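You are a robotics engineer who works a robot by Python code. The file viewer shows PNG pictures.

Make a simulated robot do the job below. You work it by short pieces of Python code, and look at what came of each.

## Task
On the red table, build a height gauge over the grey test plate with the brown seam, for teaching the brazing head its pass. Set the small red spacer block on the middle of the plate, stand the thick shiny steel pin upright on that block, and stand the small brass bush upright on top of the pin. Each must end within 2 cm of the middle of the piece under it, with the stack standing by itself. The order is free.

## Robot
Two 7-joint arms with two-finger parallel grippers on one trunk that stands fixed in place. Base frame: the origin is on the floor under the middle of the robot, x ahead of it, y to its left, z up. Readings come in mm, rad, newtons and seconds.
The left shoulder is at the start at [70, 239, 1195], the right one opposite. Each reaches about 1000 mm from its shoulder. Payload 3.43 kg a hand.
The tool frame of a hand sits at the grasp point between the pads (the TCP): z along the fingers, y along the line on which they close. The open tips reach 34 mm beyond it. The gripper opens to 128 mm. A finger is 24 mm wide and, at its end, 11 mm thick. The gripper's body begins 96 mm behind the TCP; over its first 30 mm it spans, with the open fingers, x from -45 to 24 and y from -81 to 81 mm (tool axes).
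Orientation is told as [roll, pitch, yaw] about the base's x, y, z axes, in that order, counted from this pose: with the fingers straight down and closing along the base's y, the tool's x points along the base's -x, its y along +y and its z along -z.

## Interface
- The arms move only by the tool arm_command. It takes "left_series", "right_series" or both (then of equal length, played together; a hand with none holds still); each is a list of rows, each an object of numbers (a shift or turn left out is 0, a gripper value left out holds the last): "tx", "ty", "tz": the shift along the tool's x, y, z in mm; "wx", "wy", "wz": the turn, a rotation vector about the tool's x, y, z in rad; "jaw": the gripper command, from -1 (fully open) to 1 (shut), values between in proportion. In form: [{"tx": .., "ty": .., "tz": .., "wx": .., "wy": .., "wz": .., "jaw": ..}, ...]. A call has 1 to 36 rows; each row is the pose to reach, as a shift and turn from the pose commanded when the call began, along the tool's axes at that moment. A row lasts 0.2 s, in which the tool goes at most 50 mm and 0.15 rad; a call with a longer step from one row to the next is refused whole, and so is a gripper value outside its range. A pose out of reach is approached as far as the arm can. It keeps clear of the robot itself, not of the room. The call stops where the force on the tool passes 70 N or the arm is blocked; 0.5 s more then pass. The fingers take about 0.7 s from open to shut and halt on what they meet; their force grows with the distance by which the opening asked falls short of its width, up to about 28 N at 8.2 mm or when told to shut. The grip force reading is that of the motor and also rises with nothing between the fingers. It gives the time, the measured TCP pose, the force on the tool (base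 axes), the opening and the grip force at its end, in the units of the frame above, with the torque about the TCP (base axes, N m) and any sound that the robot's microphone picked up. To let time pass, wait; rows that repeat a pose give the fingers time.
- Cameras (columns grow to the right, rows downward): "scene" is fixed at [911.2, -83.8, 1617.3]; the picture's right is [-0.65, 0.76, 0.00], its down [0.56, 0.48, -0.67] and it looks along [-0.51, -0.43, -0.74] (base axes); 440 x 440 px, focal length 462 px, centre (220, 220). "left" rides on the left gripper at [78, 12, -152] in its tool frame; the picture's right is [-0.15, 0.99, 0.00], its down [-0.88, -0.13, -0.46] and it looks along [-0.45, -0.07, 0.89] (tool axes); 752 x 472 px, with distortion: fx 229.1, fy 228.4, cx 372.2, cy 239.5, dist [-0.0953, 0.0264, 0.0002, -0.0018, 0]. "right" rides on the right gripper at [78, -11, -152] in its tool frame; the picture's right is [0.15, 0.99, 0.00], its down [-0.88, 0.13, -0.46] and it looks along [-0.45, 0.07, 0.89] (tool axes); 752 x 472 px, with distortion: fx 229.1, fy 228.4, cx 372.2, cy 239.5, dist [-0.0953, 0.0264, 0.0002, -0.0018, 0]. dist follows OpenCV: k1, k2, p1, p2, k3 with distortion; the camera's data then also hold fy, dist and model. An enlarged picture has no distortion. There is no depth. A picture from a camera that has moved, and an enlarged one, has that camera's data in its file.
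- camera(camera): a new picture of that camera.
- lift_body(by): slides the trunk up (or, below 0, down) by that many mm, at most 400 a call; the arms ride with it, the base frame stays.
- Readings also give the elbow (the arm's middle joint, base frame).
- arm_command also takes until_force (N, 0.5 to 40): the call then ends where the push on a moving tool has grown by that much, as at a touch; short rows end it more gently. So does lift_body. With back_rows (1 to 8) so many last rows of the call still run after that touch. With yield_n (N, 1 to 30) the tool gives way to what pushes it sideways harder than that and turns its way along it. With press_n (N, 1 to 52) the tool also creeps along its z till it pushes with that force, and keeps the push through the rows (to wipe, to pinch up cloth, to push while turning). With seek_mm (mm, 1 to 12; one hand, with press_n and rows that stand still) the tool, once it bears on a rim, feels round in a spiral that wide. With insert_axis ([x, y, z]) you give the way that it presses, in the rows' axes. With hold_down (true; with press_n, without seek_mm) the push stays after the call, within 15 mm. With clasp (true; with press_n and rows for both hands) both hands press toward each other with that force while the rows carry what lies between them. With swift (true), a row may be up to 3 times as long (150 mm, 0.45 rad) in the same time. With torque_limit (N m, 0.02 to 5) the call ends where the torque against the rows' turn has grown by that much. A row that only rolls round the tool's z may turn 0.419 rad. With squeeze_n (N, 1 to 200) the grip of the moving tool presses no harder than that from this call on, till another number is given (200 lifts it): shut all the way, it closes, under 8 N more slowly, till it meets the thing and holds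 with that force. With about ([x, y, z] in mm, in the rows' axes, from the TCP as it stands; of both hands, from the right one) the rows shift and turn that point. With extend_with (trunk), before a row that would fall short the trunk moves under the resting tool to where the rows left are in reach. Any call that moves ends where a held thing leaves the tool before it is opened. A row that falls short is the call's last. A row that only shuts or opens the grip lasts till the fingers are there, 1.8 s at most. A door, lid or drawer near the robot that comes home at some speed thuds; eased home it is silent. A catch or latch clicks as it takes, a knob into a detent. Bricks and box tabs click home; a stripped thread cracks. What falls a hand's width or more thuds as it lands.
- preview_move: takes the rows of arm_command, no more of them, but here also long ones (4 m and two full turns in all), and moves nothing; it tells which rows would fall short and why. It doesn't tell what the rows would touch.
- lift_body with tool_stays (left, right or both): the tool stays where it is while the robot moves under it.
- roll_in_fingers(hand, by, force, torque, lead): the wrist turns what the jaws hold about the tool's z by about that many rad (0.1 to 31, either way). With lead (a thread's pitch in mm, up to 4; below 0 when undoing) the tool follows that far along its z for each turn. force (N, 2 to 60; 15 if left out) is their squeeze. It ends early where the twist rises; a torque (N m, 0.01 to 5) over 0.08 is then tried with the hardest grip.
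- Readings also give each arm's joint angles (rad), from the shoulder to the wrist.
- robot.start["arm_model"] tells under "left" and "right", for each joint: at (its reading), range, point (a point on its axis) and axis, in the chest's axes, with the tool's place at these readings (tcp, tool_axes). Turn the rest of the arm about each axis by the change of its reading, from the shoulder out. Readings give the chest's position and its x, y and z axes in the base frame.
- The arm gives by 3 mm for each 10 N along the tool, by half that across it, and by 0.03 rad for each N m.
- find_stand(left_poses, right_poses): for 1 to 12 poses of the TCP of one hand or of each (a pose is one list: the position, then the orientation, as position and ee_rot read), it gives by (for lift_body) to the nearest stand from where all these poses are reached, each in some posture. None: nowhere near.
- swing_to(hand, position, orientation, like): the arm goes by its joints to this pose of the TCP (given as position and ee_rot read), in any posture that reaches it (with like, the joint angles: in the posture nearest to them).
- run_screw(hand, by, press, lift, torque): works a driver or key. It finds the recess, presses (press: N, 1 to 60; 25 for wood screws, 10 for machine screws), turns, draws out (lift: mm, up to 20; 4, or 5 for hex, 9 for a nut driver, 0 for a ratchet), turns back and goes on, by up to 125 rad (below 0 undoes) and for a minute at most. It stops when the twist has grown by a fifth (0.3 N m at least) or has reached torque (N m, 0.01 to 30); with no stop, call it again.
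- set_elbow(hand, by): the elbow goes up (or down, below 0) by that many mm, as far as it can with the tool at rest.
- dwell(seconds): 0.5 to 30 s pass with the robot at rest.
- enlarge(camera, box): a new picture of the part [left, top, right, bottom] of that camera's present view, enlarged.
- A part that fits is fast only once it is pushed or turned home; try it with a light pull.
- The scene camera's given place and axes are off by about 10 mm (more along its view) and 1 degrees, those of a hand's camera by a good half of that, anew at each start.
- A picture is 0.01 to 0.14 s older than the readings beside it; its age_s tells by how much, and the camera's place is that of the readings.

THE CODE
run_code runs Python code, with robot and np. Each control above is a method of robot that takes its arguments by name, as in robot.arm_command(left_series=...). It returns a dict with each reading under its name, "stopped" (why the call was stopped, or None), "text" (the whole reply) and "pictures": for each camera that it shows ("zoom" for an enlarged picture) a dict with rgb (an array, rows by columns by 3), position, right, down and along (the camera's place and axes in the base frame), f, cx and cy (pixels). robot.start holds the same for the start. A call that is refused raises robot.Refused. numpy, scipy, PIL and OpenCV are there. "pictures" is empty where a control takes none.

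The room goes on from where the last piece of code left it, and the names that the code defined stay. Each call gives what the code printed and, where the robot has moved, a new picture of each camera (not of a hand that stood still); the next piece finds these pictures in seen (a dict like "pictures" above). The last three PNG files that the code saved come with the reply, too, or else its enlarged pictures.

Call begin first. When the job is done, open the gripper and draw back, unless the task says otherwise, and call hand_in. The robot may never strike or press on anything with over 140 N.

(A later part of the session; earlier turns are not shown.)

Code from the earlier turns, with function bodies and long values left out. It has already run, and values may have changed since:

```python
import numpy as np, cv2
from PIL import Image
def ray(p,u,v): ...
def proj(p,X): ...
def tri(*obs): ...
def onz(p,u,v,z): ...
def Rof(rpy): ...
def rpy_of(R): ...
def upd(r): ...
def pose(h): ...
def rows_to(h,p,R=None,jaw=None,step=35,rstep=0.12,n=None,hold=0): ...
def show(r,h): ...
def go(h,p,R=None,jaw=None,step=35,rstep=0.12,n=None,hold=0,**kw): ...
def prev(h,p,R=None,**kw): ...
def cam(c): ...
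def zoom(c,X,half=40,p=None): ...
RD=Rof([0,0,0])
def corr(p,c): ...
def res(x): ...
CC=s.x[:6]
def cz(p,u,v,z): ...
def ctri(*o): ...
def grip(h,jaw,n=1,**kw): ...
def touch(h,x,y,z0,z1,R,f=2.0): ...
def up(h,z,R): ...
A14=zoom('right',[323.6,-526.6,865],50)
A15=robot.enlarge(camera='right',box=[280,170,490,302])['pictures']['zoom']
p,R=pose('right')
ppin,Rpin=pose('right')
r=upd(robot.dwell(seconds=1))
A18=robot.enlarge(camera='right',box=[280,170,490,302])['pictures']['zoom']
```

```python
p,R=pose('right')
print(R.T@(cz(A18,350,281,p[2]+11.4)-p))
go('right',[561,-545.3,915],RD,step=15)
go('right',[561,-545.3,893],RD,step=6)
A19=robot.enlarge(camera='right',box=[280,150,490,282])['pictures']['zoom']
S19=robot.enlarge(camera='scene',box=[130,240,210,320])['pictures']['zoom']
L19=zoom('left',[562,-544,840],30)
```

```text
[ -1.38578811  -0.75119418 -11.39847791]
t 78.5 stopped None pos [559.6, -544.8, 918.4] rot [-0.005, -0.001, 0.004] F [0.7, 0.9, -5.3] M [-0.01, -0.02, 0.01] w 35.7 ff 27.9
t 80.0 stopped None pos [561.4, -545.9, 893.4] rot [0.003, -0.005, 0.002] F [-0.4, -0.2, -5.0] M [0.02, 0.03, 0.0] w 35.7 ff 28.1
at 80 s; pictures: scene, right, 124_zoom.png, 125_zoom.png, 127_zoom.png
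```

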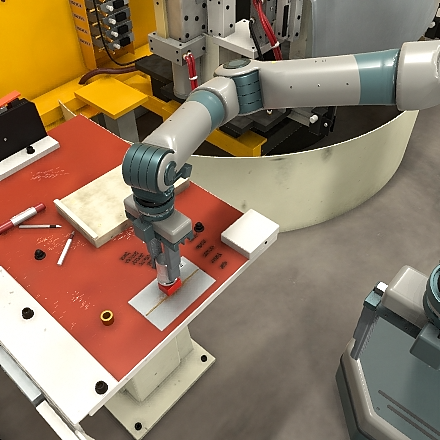

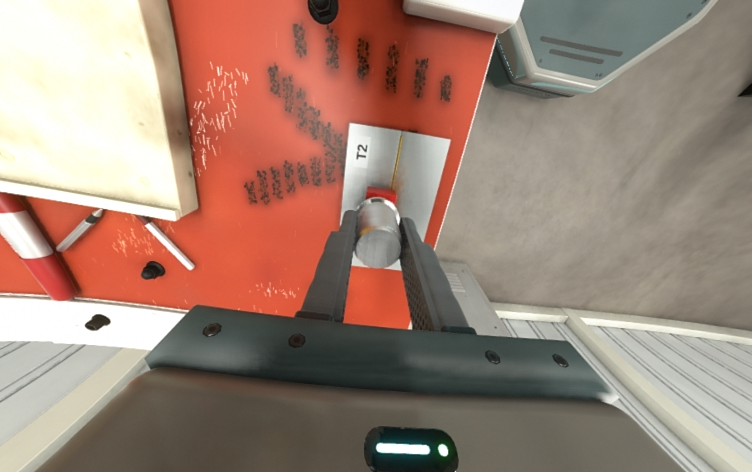

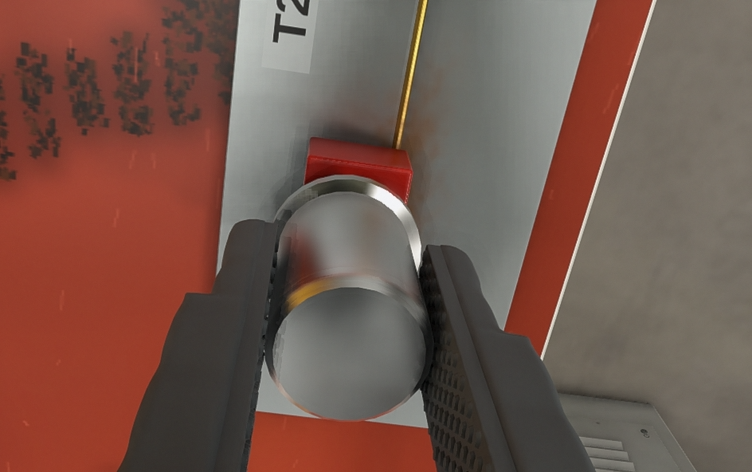

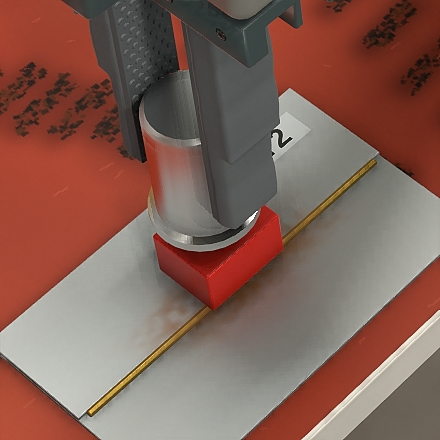

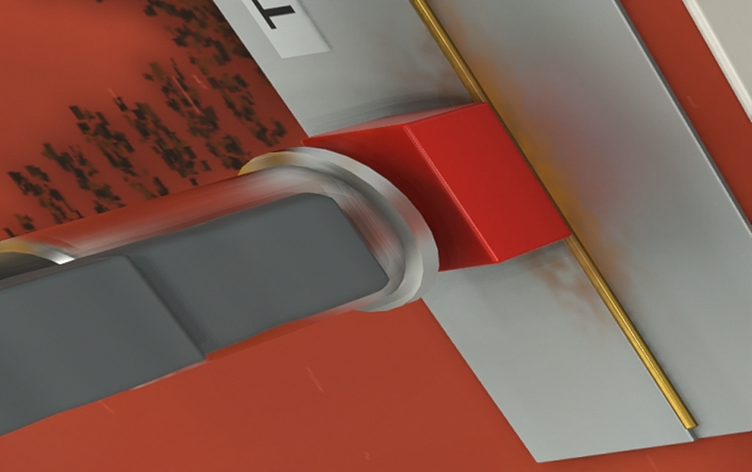

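```python
go('right',[561,-545.4,886],RD,step=2)
go('right',[561,-545.4,874],RD,step=0.5,until_force=4.5)
r=upd(robot.dwell(seconds=1)); show(r,'right')
A20=robot.enlarge(camera='right',box=[280,150,490,282])['pictures']['zoom']
S20=robot.enlarge(camera='scene',box=[130,240,210,320])['pictures']['zoom']
L20=zoom('left',[562,-544,840],30)
```

```text
t 81.1 stopped None pos [561.8, -544.2, 884.4] rot [0.001, 0.006, -0.007] F [-0.2, 0.7, -4.5] M [0.03, -0.01, 0.0] w 35.7 ff 27.1
t 84.9 stopped stopped in row 17 (right hand): the force on the tool changed by as much as was asked; the commanded pose now lies on the row's line, as far along as the tool got pos [560.6, -544.4, 879.9] rot [-0.005, 0.001, 0.002] F [0.2, -0.3, -2.8] M [0.03, 0.03, -0.01] w 35.7 ff 27.6
t 86.3 stopped None pos [560.2, -545.2, 880.5] rot [-0.005, 0.001, 0.002] F [0.7, 0.1, -3.7] M [0.0, 0.0, 0.01] w 35.7 ff 27.2
at 89 s; pictures: scene, right, 132_zoom.png, 133_zoom.png, 135_zoom.png
```

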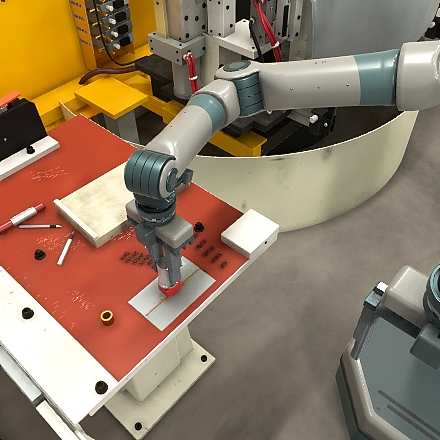

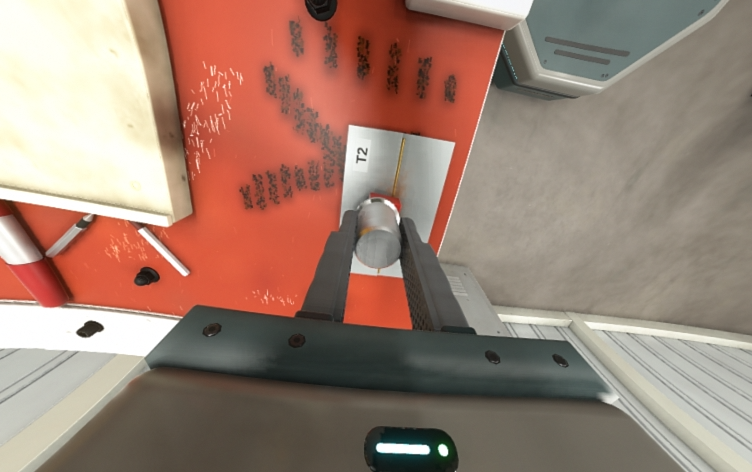

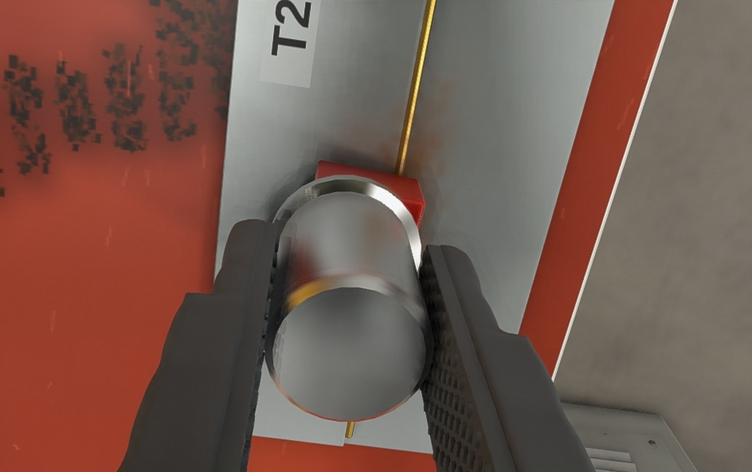

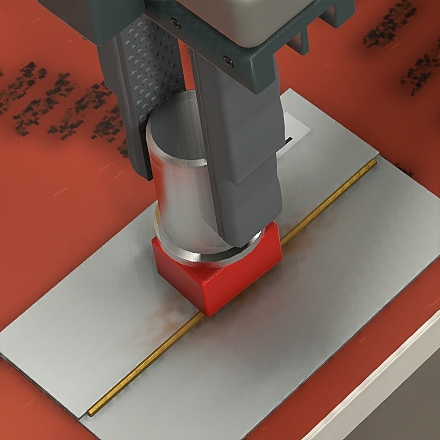

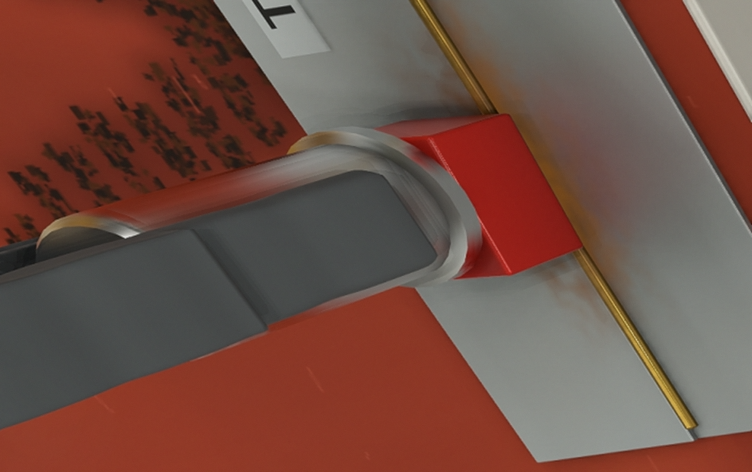

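```python
r=upd(robot.dwell(seconds=1)); show(r,'right')
L21=zoom('left',[562,-544,840],30)
go('right',[561,-545.4,895],RD,step=3)
go('right',[610,-545.4,915],RD,step=12)
A22=robot.enlarge(camera='right',box=[280,90,490,222])['pictures']['zoom']
L22=zoom('left',[562,-544,840],30)
```

```text
t 91.1 stopped None pos [560.2, -545.2, 880.4] rot [-0.005, 0.001, 0.002] F [-0.1, 0.1, -3.8] M [0.01, -0.02, 0.02] w 35.7 ff 27.9
t 94.1 stopped None pos [560.9, -544.8, 894.4] rot [0.002, -0.005, 0.001] F [0.2, -0.5, -4.7] M [-0.01, 0.0, -0.01] w 35.7 ff 27.5
t 95.9 stopped None pos [610.8, -546.0, 913.6] rot [0.006, 0.001, 0.0] F [-0.1, -0.6, -5.6] M [0.02, 0.03, 0.05] w 35.7 ff 27.7
at 98 s; pictures: scene, right, 139_zoom.png, 142_zoom.png, 144_zoom.png
```

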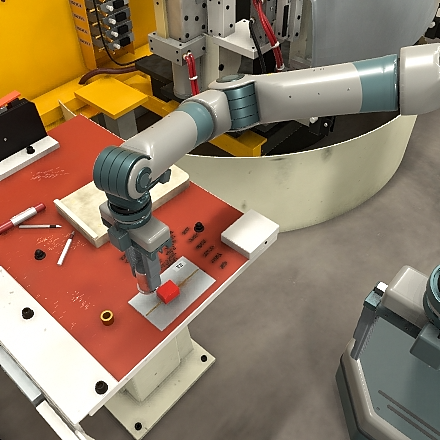

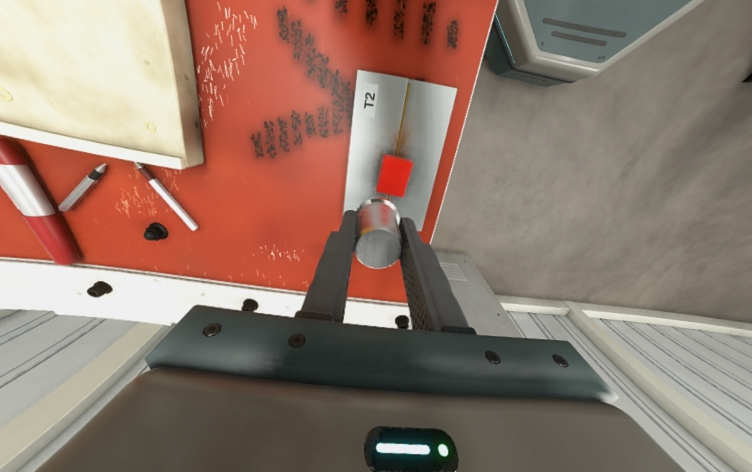

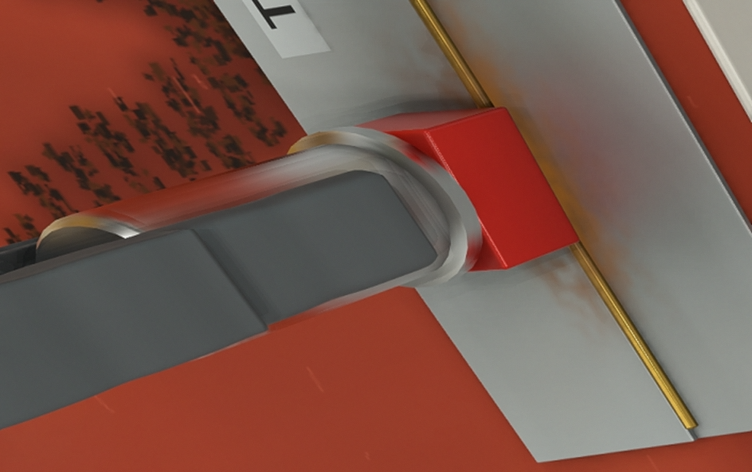

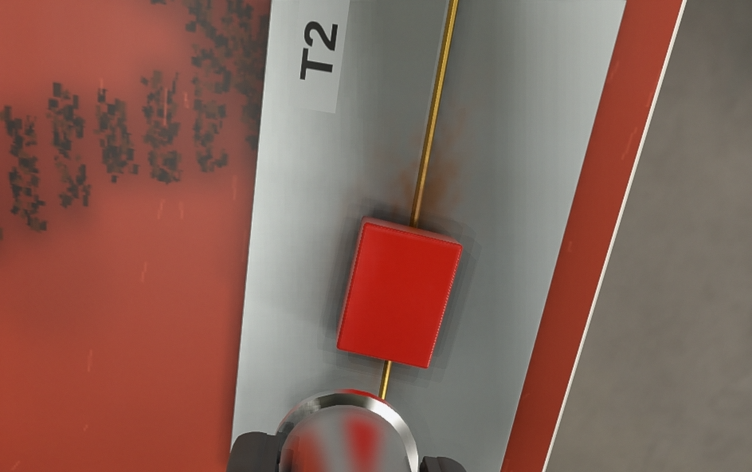

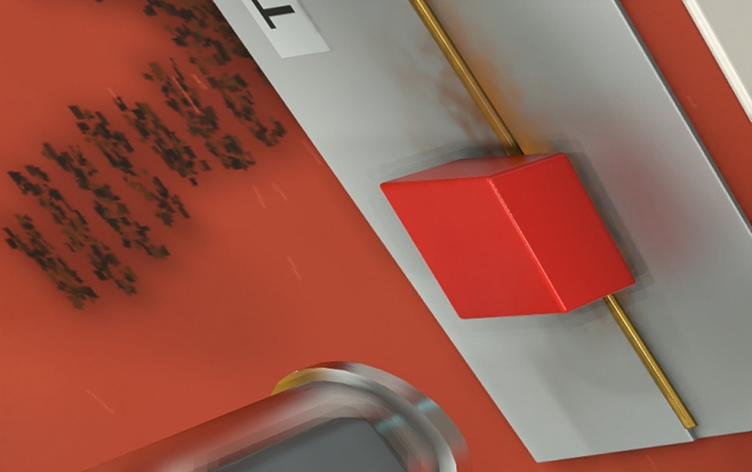

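```python
def redbox(p):
    im=p['rgb'].astype(int)
    m=((im[...,0]>90)&(im[...,0]>3.6*im[...,1])&(im[...,0]>3.2*im[...,2])).astype(np.uint8)
    n,lab,stt,cen=cv2.connectedComponentsWithStats(cv2.morphologyEx(m,cv2.MORPH_OPEN,np.ones((5,5),np.uint8)))
    i=1+np.argmax(stt[1:,4]); return cen[i].round(1),stt[i,4]
print(redbox(A22))
for i in range(3):
    r=robot.enlarge(camera='right',box=[280,90,490,222]); q=r['pictures']['zoom']; print(redbox(q))
    r=upd(robot.dwell(seconds=0.5)); show(r,'right')
L23=zoom('left',[572,-540,830],20)
S23=robot.enlarge(camera='scene',box=[130,250,210,330])['pictures']['zoom']
```

```text
(array([397.1, 295.3]), np.int32(12059))
(array([424. , 279.1]), np.int32(12154))
t 103.4 stopped None pos [610.7, -546.0, 913.7] rot [0.004, -0.001, 0.0] F [-0.2, 0.2, -5.1] M [0.04, 0.0, 0.0] w 35.7 ff 27.7
(array([428.7, 255.5]), np.int32(12644))
t 104.9 stopped None pos [610.7, -546.0, 913.7] rot [0.004, -0.001, 0.0] F [0.5, 0.8, -5.2] M [0.02, -0.02, 0.0] w 35.7 ff 27.4
(array([433.1, 231.9]), np.int32(13165))
t 106.3 stopped None pos [610.7, -546.0, 913.7] rot [0.004, -0.001, 0.0] F [0.5, 0.1, -4.8] M [-0.02, 0.0, 0.0] w 35.7 ff 27.3
at 109 s; pictures: scene, 150_zoom.png, 153_zoom.png, 154_zoom.png
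```

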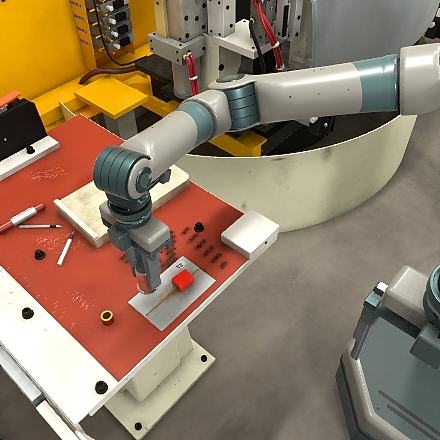

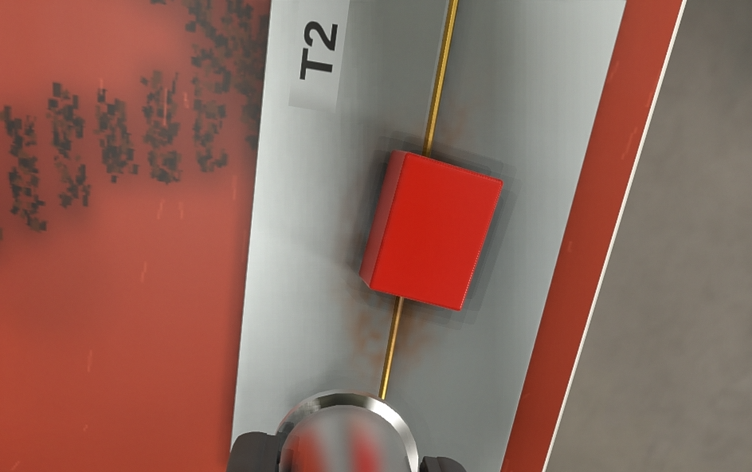

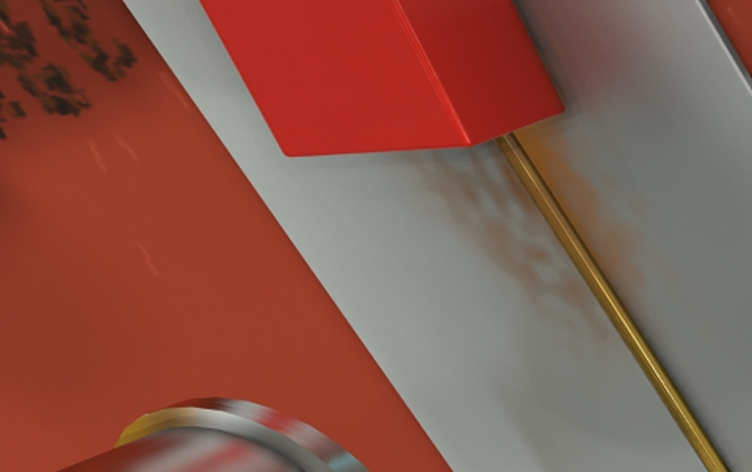

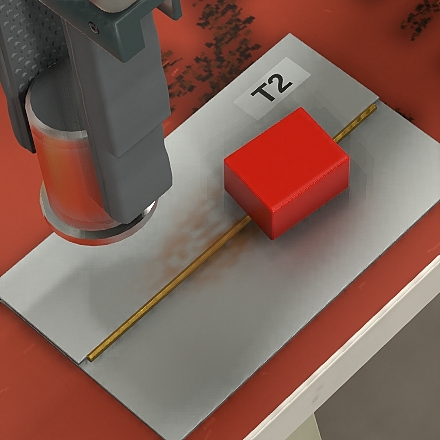

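```python
go('right',[595,-665,905],RD,step=35)
go('right',[595,-665,860],RD,step=18)
go('right',[595,-665,848],RD,step=1.2,until_force=4.5)
q=cam('scene')
Image.fromarray(q['rgb'][220:340,90:230]).resize((700,600),Image.LANCZOS).save('a.png')
```

```text
t 114.1 stopped None pos [592.7, -666.6, 905.6] rot [-0.003, 0.005, -0.008] F [-0.5, 0.6, -5.1] M [0.02, 0.0, 0.04] w 35.7 ff 27.9
t 115.6 stopped None pos [594.9, -665.0, 859.7] rot [0.002, -0.007, 0.001] F [-0.8, 0.1, -4.7] M [0.02, -0.01, 0.04] w 35.7 ff 27.6
t 117.9 stopped stopped in row 9 (right hand): the force on the tool changed by as much as was asked; the commanded pose now lies on the row's line, as far along as the tool got pos [596.4, -664.7, 854.6] rot [-0.002, 0.004, 0.003] F [-0.4, 0.9, -2.8] M [0.05, 0.03, 0.01] w 35.7 ff 26.6
at 118 s; pictures: scene, right, a.png
```

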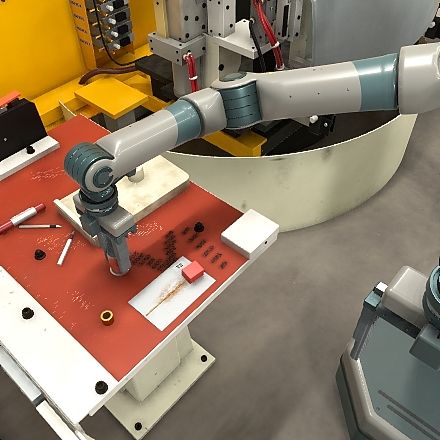

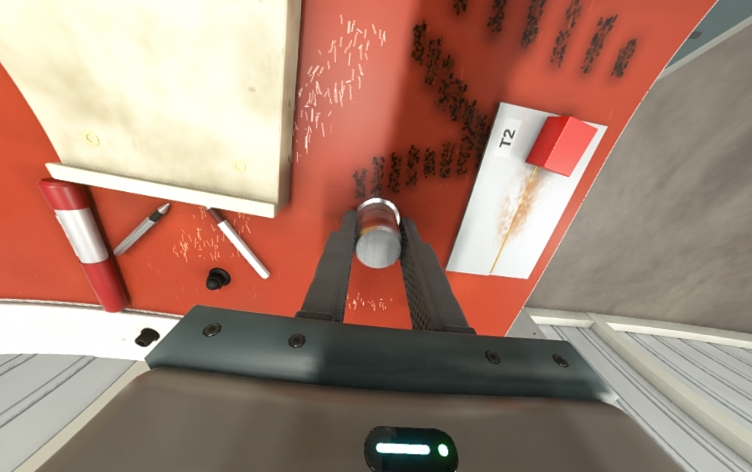

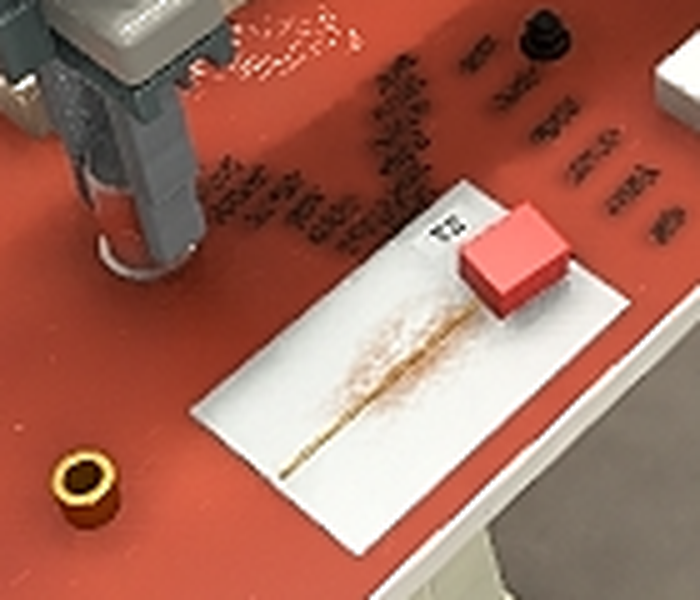

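```python
def nudge(h,tz,n=2,**kw):
    r=upd(robot.arm_command(**{h+'_series':[{'tz':tz*(i+1)/n} for i in range(n)]+[{'tz':tz}]*3},**kw)); show(r,h); return r
nudge('right',0.8)
r=upd(robot.arm_command(right_series=[{'jaw':j} for j in (0.55,0.48,0.42,0.35,0.2,0,-0.1,-0.1)])); show(r,'right')
A24=robot.enlarge(camera='right',box=[280,150,490,282])['pictures']['zoom']
up('right',925,RD)
go('right',[510,-535,915],RD,step=25)
V25=cam('right')
B25=zoom('right',[510,-530,820],50,V25)
```

```text
t 119.0 stopped None pos [596.2, -664.9, 854.6] rot [-0.002, 0.004, 0.003] F [0.5, -0.8, -0.6] M [0.0, -0.04, 0.02] w 35.7 ff 27.9
t 121.6 stopped None pos [598.0, -663.7, 852.0] rot [-0.004, 0.002, 0.003] F [0.1, -1.0, 0.5] M [-0.01, 0.01, -0.01] w 70.4 ff 0.0
t 123.7 stopped None pos [597.1, -663.4, 926.3] rot [-0.004, 0.002, 0.003] F [0.7, 0.5, 0.2] M [0.03, 0.01, -0.01] w 70.4 ff 0.1
t 125.8 stopped None pos [508.7, -536.3, 913.6] rot [0.007, 0.0, 0.001] F [-0.5, -0.1, 0.6] M [0.0, 0.01, 0.01] w 70.4 ff 0.1
at 126 s; pictures: scene, right, 163_zoom.png, 167_zoom.png
```

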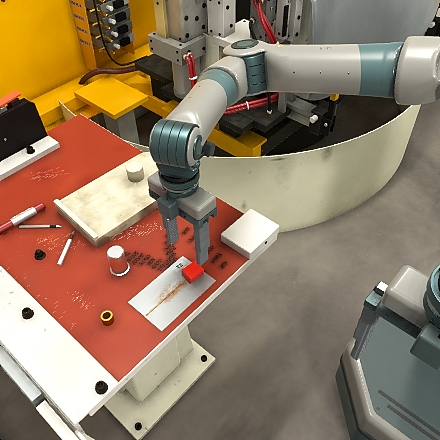

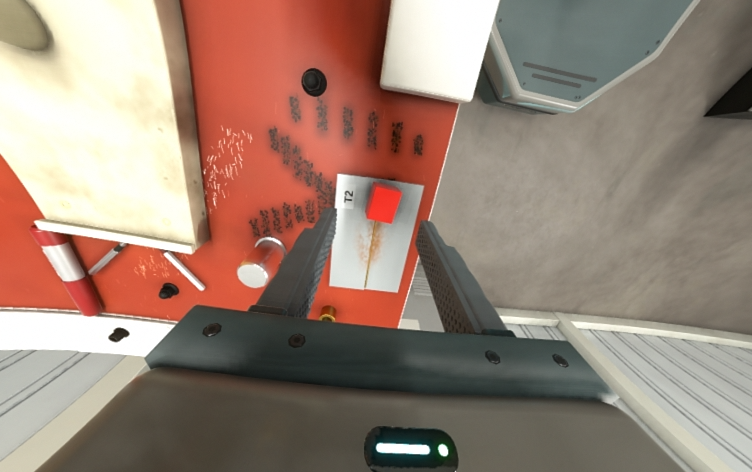

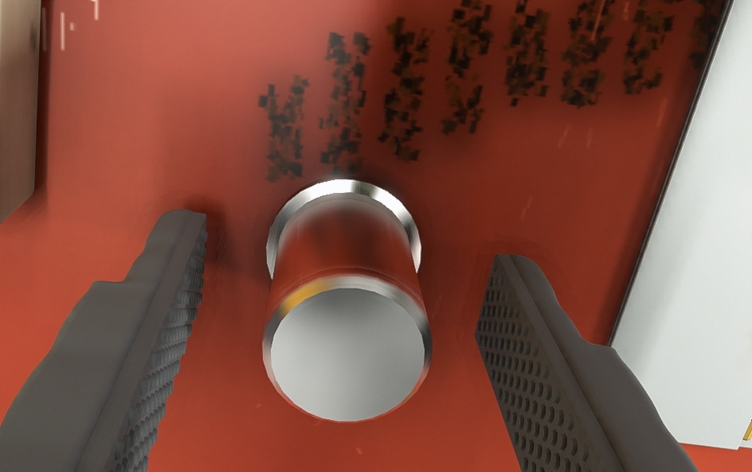

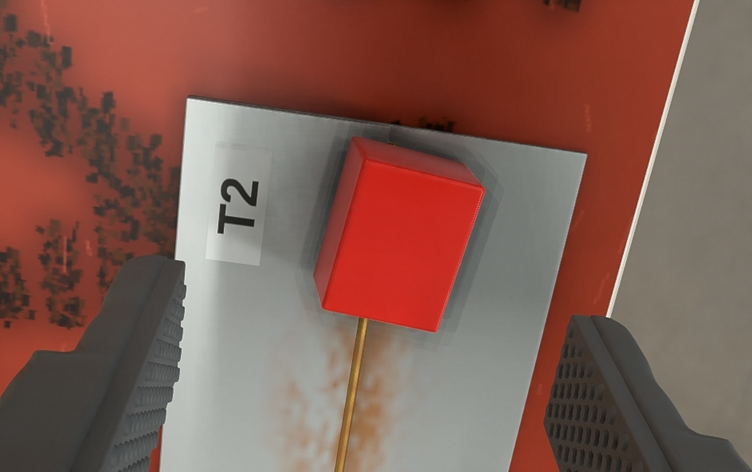

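```python
T=np.array([cz(B25,*a,z) for a,z in [((365,160),833),((486,187),829),((436,333),829),((322,309),833)]]); print(T,T.mean(0))
Bt=np.array([cz(B25,*a,z) for a,z in [((353,138),811),((467,166),806.5),((314,275),811)]]); print(Bt)
l=(T[3]-T[0]+T[2]-T[1])/2; a2=np.degrees(np.arctan2(l[1],l[0])); print(a2)
bc=(T.mean(0)+(Bt[1]+Bt[2])/2)/2; print(bc)
print('plate',cz(B25,187,96,808.5),cz(B25,588,153,806.5))
RB=Rof([0,0,np.radians(a2)])
go('right',[bc[0]-1,bc[1],870],RB,step=15,jaw=0.1)
go('right',[bc[0]-1,bc[1],844],RB,step=6,until_force=4)
C26=robot.enlarge(camera='right',box=[300,170,460,270])['pictures']['zoom']
```

```text
[[ 486.9 -541.8  833. ]
 [ 489.8 -513.3  829. ]
 [ 527.1 -517.9  829. ]
 [ 523.4 -546.3  833. ]] [ 506.8   -529.825  831.   ]
[[ 487.3 -544.4  811. ]
 [ 490.9 -515.2  806.5]
 [ 523.2 -549.   811. ]]
-7.029443827845945
[ 506.925  -530.9625  819.875 ]
plate [ 484.  -585.   808.5] [ 483.3 -486.4  806.5]
t 126.9 stopped None pos [507.1, -530.0, 871.8] rot [0.003, 0.001, -0.124] F [-0.5, 0.3, 0.1] M [-0.01, 0.03, 0.0] w 57.6 ff 0.0
t 128.6 stopped None pos [505.3, -530.6, 843.2] rot [0.001, -0.002, -0.126] F [-0.3, 0.3, 0.9] M [-0.02, -0.02, 0.02] w 57.6 ff 0.1
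at 129 s; pictures: scene, right, 171_zoom.png
```

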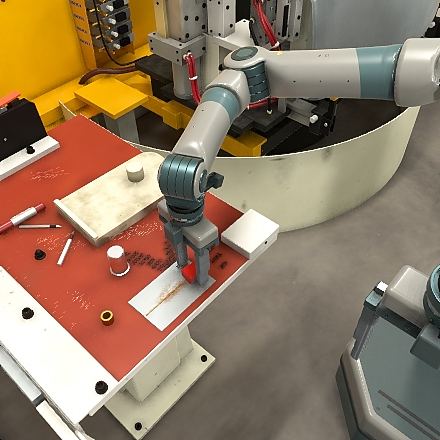

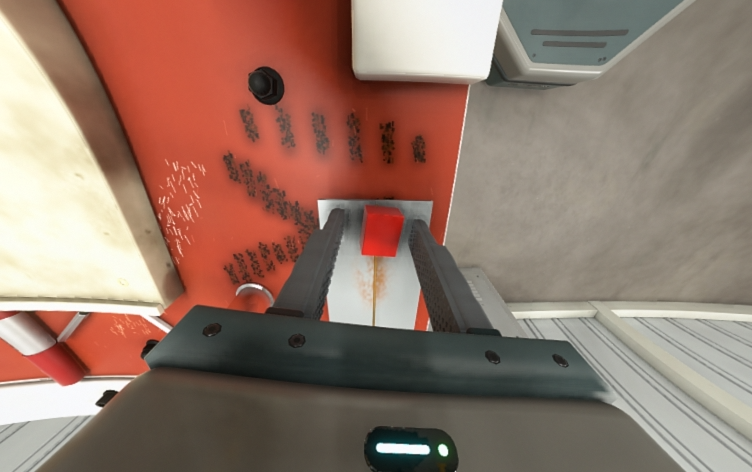

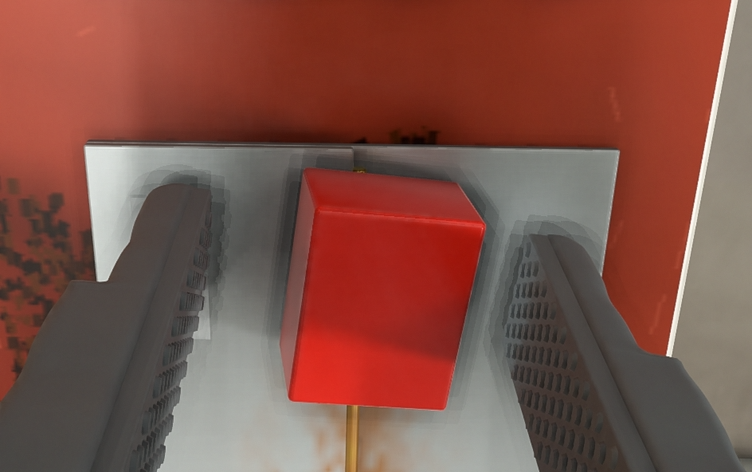

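```python
go('right',[507.3,-530.8,844],RB,n=2)
r=upd(robot.arm_command(right_series=[{'jaw':j} for j in (0.3,0.4,0.46,0.5,0.55,0.6,1,1,1)],squeeze_n=15)); show(r,'right')
up('right',865,RB)
go('right',[563,-552,860],RD,step=15)
C27=robot.enlarge(camera='right',box=[300,170,460,270])['pictures']['zoom']
B27=robot.enlarge(camera='right',box=[230,100,550,300])['pictures']['zoom']
```

```text
t 129.2 stopped None pos [506.8, -530.5, 845.9] rot [-0.001, -0.004, -0.126] F [0.0, 0.2, 0.0] M [-0.01, -0.01, -0.02] w 57.6 ff 0.0
t 131.8 stopped None pos [506.8, -530.2, 846.2] rot [-0.003, -0.005, -0.123] F [-0.6, 0.0, 0.7] M [0.03, 0.03, -0.03] w 29.8 ff 13.1
t 133.4 stopped None pos [508.2, -531.0, 864.5] rot [0.002, 0.006, -0.122] F [0.6, -0.6, -0.5] M [0.0, 0.03, 0.03] w 29.8 ff 14.0
t 134.8 stopped None pos [562.6, -550.8, 859.7] rot [0.001, 0.0, 0.0] F [-0.4, -0.1, -0.5] M [-0.02, -0.01, -0.01] w 29.8 ff 13.3
at 135 s; pictures: scene, right, 177_zoom.png, 178_zoom.png
```

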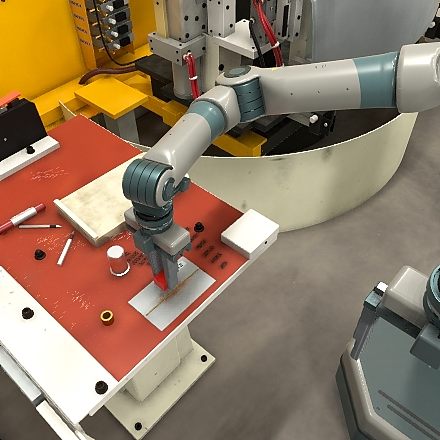

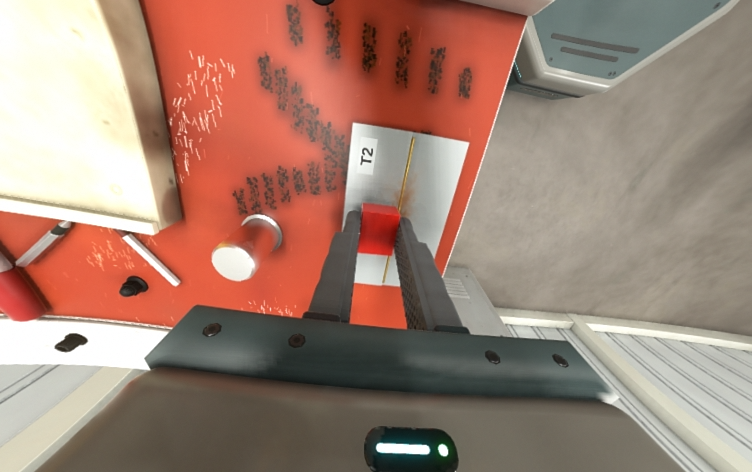

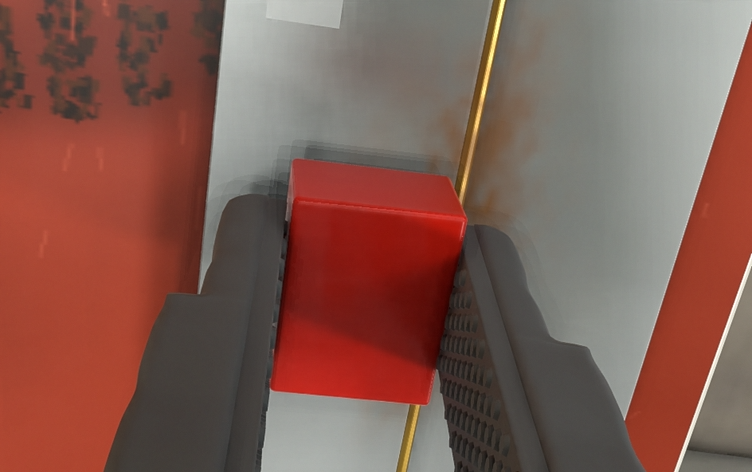

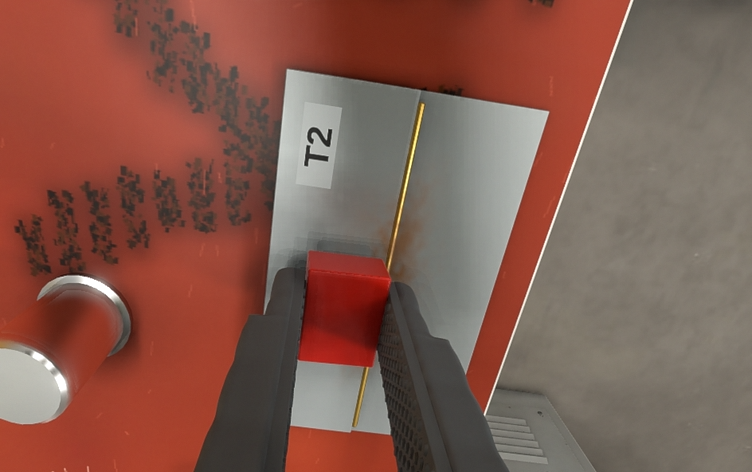

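```python
print([cz(B27,*a,z) for a,z in [((286,69),808.5),((549,111),806.5),((419,90),808.5),((351,431),808.5),((422,104),808),((355,426),808)]])
r=touch('right',563,-551.3,851,838,RD)
C28=robot.enlarge(camera='right',box=[300,170,460,270])['pictures']['zoom']
S28=robot.enlarge(camera='scene',box=[130,250,210,330])['pictures']['zoom']
L28=zoom('left',[563,-545,815],30)
```

```text
[array([ 485.2, -585.1,  808.5]), array([ 484.3, -485.8,  806.5]), array([ 484.7, -536. ,  808.5]), array([ 642.1, -534.5,  808.5]), array([ 489.1, -533.8,  808. ]), array([ 639.1, -532.9,  808. ])]
t 135.6 stopped None pos [562.3, -552.5, 850.4] rot [0.001, 0.0, 0.0] F [-0.2, 0.2, -0.3] M [-0.01, 0.02, 0.0] w 29.8 ff 13.5
t 139.2 stopped stopped in row 15 (right hand): the force on the tool changed by as much as was asked; the commanded pose now lies on the row's line, as far along as the tool got pos [564.6, -551.9, 844.9] rot [0.001, 0.0, 0.0] F [-0.8, -0.2, 1.7] M [0.04, 0.01, 0.05] w 29.8 ff 13.4
t 140.2 stopped None pos [563.7, -552.4, 845.0] rot [0.001, 0.0, 0.0] F [0.5, 0.2, -1.2] M [-0.05, 0.01, 0.0] w 29.8 ff 13.0
at 140 s; pictures: scene, right, 183_zoom.png, 184_zoom.png, 186_zoom.png
```

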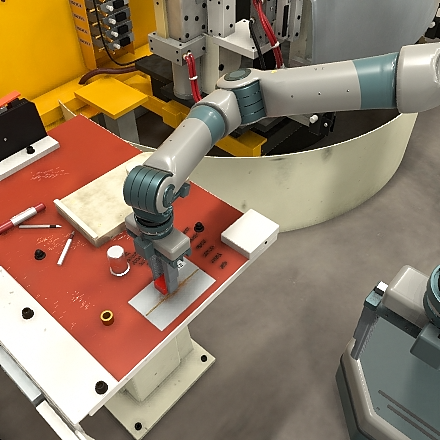

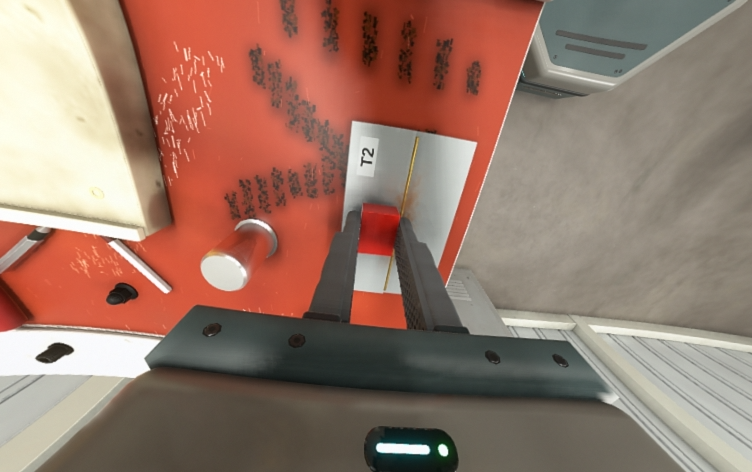

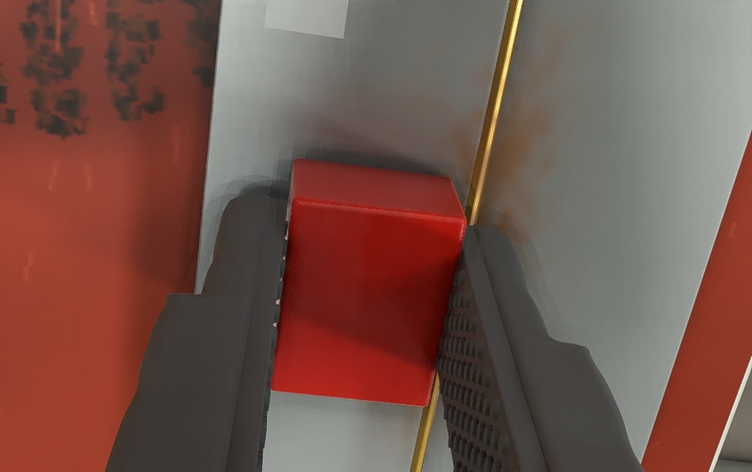

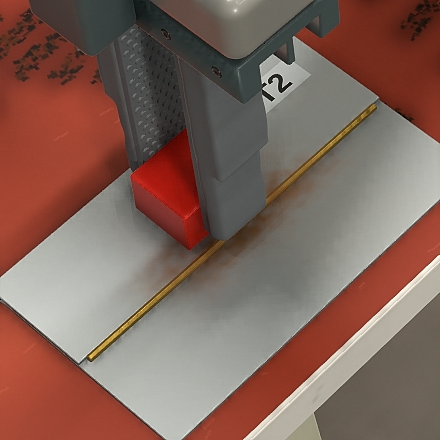

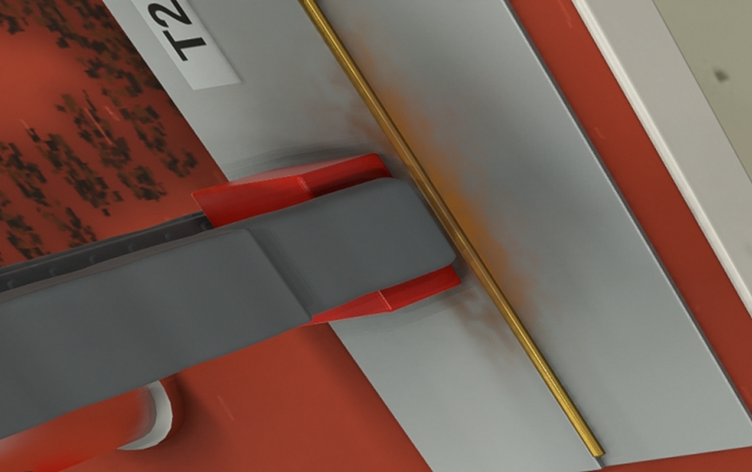

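```python
def rel(h,rows,**kw):
    # rows: list of (dx,dy,dz) in base axes, from the commanded pose
    _,Rc=pose(h)
    rr=[dict(zip(['tx','ty','tz'],[float(a) for a in Rc.T@np.array(d,float)])) for d in rows]
    r=upd(robot.arm_command(**{h+'_series':rr},**kw)); show(r,h); return r
print([cz(C28,*a,808.5) for a in [(294,158),(451,177),(474,177),(508,0),(203,200)]])
rel('right',[(0,0,1),(0,0,2),(-0.5,1.5,2),(-1,3,2),(-1,3,2)])
rel('right',[(0,0,-0.4*i) for i in range(1,19)],until_force=3)
r=upd(robot.dwell(seconds=1)); show(r,'right')
C29=robot.enlarge(camera='right',box=[300,170,460,270])['pictures']['zoom']
L29=zoom('left',[563,-545,815],22)
```

```text
[array([ 549.1, -568.6,  808.5]), array([ 548.3, -538.9,  808.5]), array([ 547.6, -534.6,  808.5]), array([ 515.2, -535.4,  808.5]), array([ 559.9, -584.7,  808.5])]
t 141.2 stopped None pos [564.4, -550.4, 847.3] rot [0.0, 0.0, 0.0] F [-0.1, -0.4, -1.4] M [0.01, -0.03, 0.03] w 29.8 ff 12.4
t 144.1 stopped stopped in row 12 (right hand): the force on the tool changed by as much as was asked; the commanded pose now lies on the row's line, as far along as the tool got pos [563.7, -549.6, 844.8] rot [0.003, 0.002, 0.0] F [0.6, -0.1, -1.0] M [0.01, 0.0, -0.03] w 29.7 ff 13.5
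t 145.1 stopped None pos [563.7, -549.0, 844.6] rot [0.0, -0.002, 0.0] F [0.7, 0.2, 1.2] M [0.02, -0.02, 0.0] w 29.7 ff 13.7
at 145 s; pictures: scene, right, 191_zoom.png, 193_zoom.png
```

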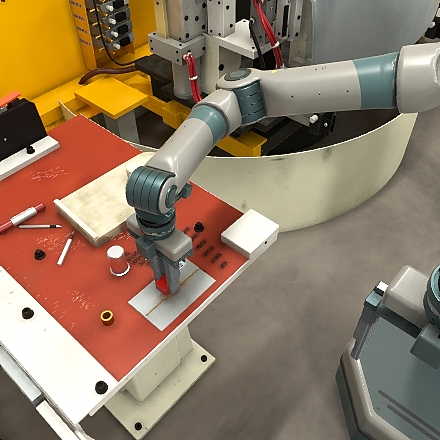

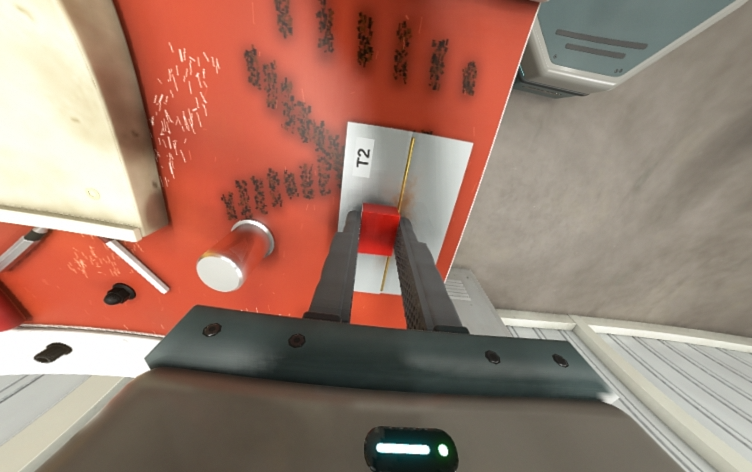

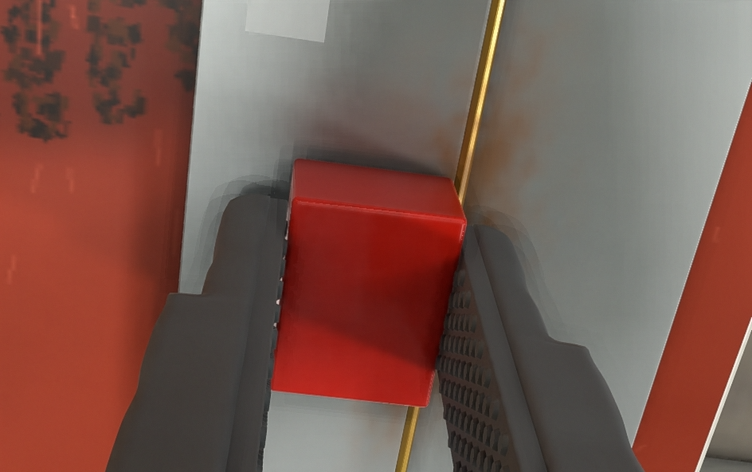

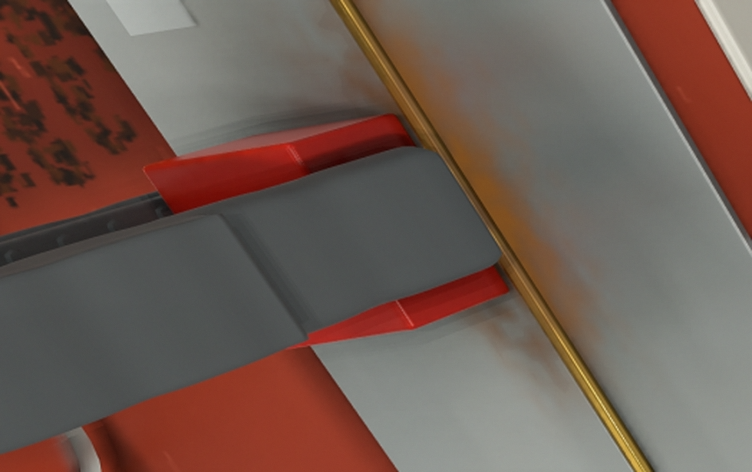

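```python
r=upd(robot.arm_command(right_series=[{'jaw':j} for j in (0.55,0.5,0.45,0.35,0.2,0.1,0.1)])); show(r,'right')
rel('right',[(0,0,8*i) for i in range(1,7)])
go('right',[600,-515,925],RD,step=20)
V30=cam('right')
B30=zoom('right',[563,-535,810],85,V30)
C30=zoom('right',[563,-545,815],35,V30)
L30=zoom('left',[563,-545,815],22)
```

```text
t 147.2 stopped None pos [563.1, -549.2, 842.2] rot [-0.004, -0.002, 0.002] F [-0.8, -0.3, 0.7] M [0.0, -0.04, 0.02] w 57.5 ff 0.1
t 148.9 stopped None pos [562.1, -548.4, 891.4] rot [-0.006, -0.003, 0.002] F [-0.7, -1.3, -0.4] M [-0.01, 0.0, 0.01] w 57.5 ff 0.1
t 150.3 stopped None pos [601.0, -516.0, 926.0] rot [-0.003, 0.0, 0.002] F [-0.3, -0.2, -0.3] M [-0.01, -0.02, 0.0] w 57.5 ff 0.1
at 150 s; pictures: scene, right, 199_zoom.png, 200_zoom.png, 202_zoom.png
```

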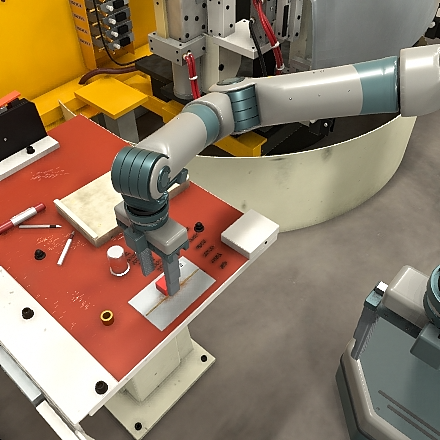

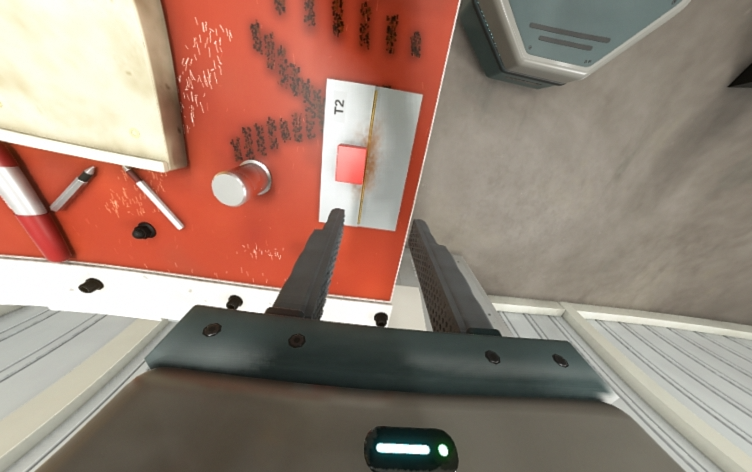

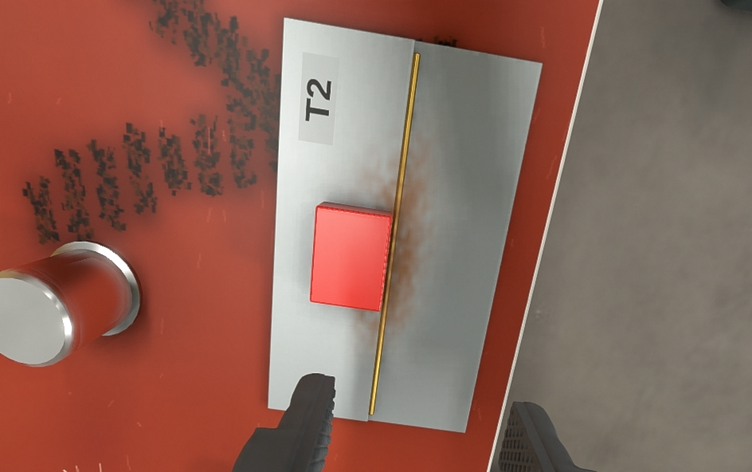

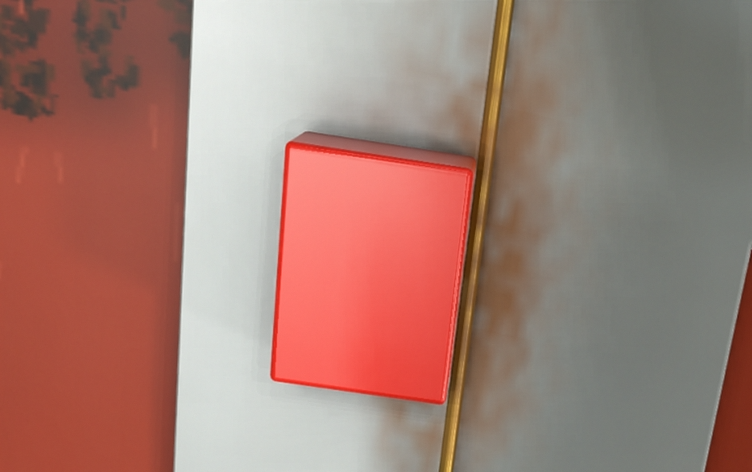

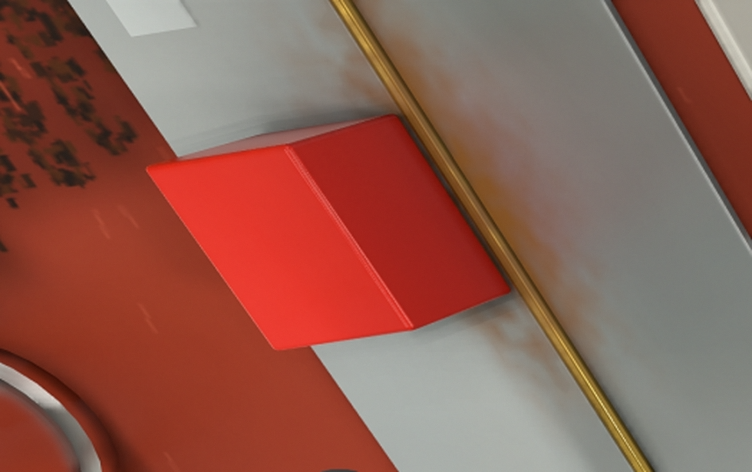

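```python
PL=np.array([cz(B30,*a,z) for a,z in [((284,17),808.5),((543,63),806.5),((466,432),806.5),((268,409),808.5)]]); print(PL,PL.mean(0))
print('bottom',[cz(C30,*a,808.5) for a in [(306,131),(477,158),(449,400)]], 'sheet edge',cz(C30,497,0,808.5),cz(C30,438,470,808.5))
for z in (830,833): 
    TB=np.array([cz(C30,*a,z) for a in [(286,141),(474,170),(444,406),(270,380)]]); print(TB,TB.mean(0),TB.mean(0)-PL.mean(0))
go('right',[596.5,-664,925],RD,step=25,jaw=-0.1)
V31=cam('right'); A31=zoom('right',[597,-664,850],50,V31)
```

```text
[[ 484.9 -586.5  808.5]
 [ 484.4 -486.6  806.5]
 [ 643.4 -485.5  806.5]
 [ 645.4 -585.4  808.5]] [ 564.525 -536.     807.5  ]
bottom [array([ 546.2, -566.1,  808.5]), array([ 546. , -536.6,  808.5]), array([ 588. , -535.9,  808.5])] sheet edge [ 521.6 -536.7  808.5] [ 601.4 -536.2  808.5]
[[ 546.3 -566.3  830. ]
 [ 546.1 -536.4  830. ]
 [ 584.  -536.2  830. ]
 [ 584.1 -566.   830. ]] [ 565.125 -551.225  830.   ] [  0.6   -15.225  22.5  ]
[[ 546.  -565.9  833. ]
 [ 545.8 -536.3  833. ]
 [ 583.3 -536.2  833. ]
 [ 583.4 -565.5  833. ]] [ 564.625 -550.975  833.   ] [  0.1   -14.975  25.5  ]
t 152.1 stopped None pos [597.1, -663.8, 925.7] rot [0.009, 0.005, -0.007] F [0.5, 0.3, 0.1] M [-0.02, -0.02, -0.03] w 70.4 ff 0.0
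at 152 s; pictures: scene, right, 206_zoom.png
```

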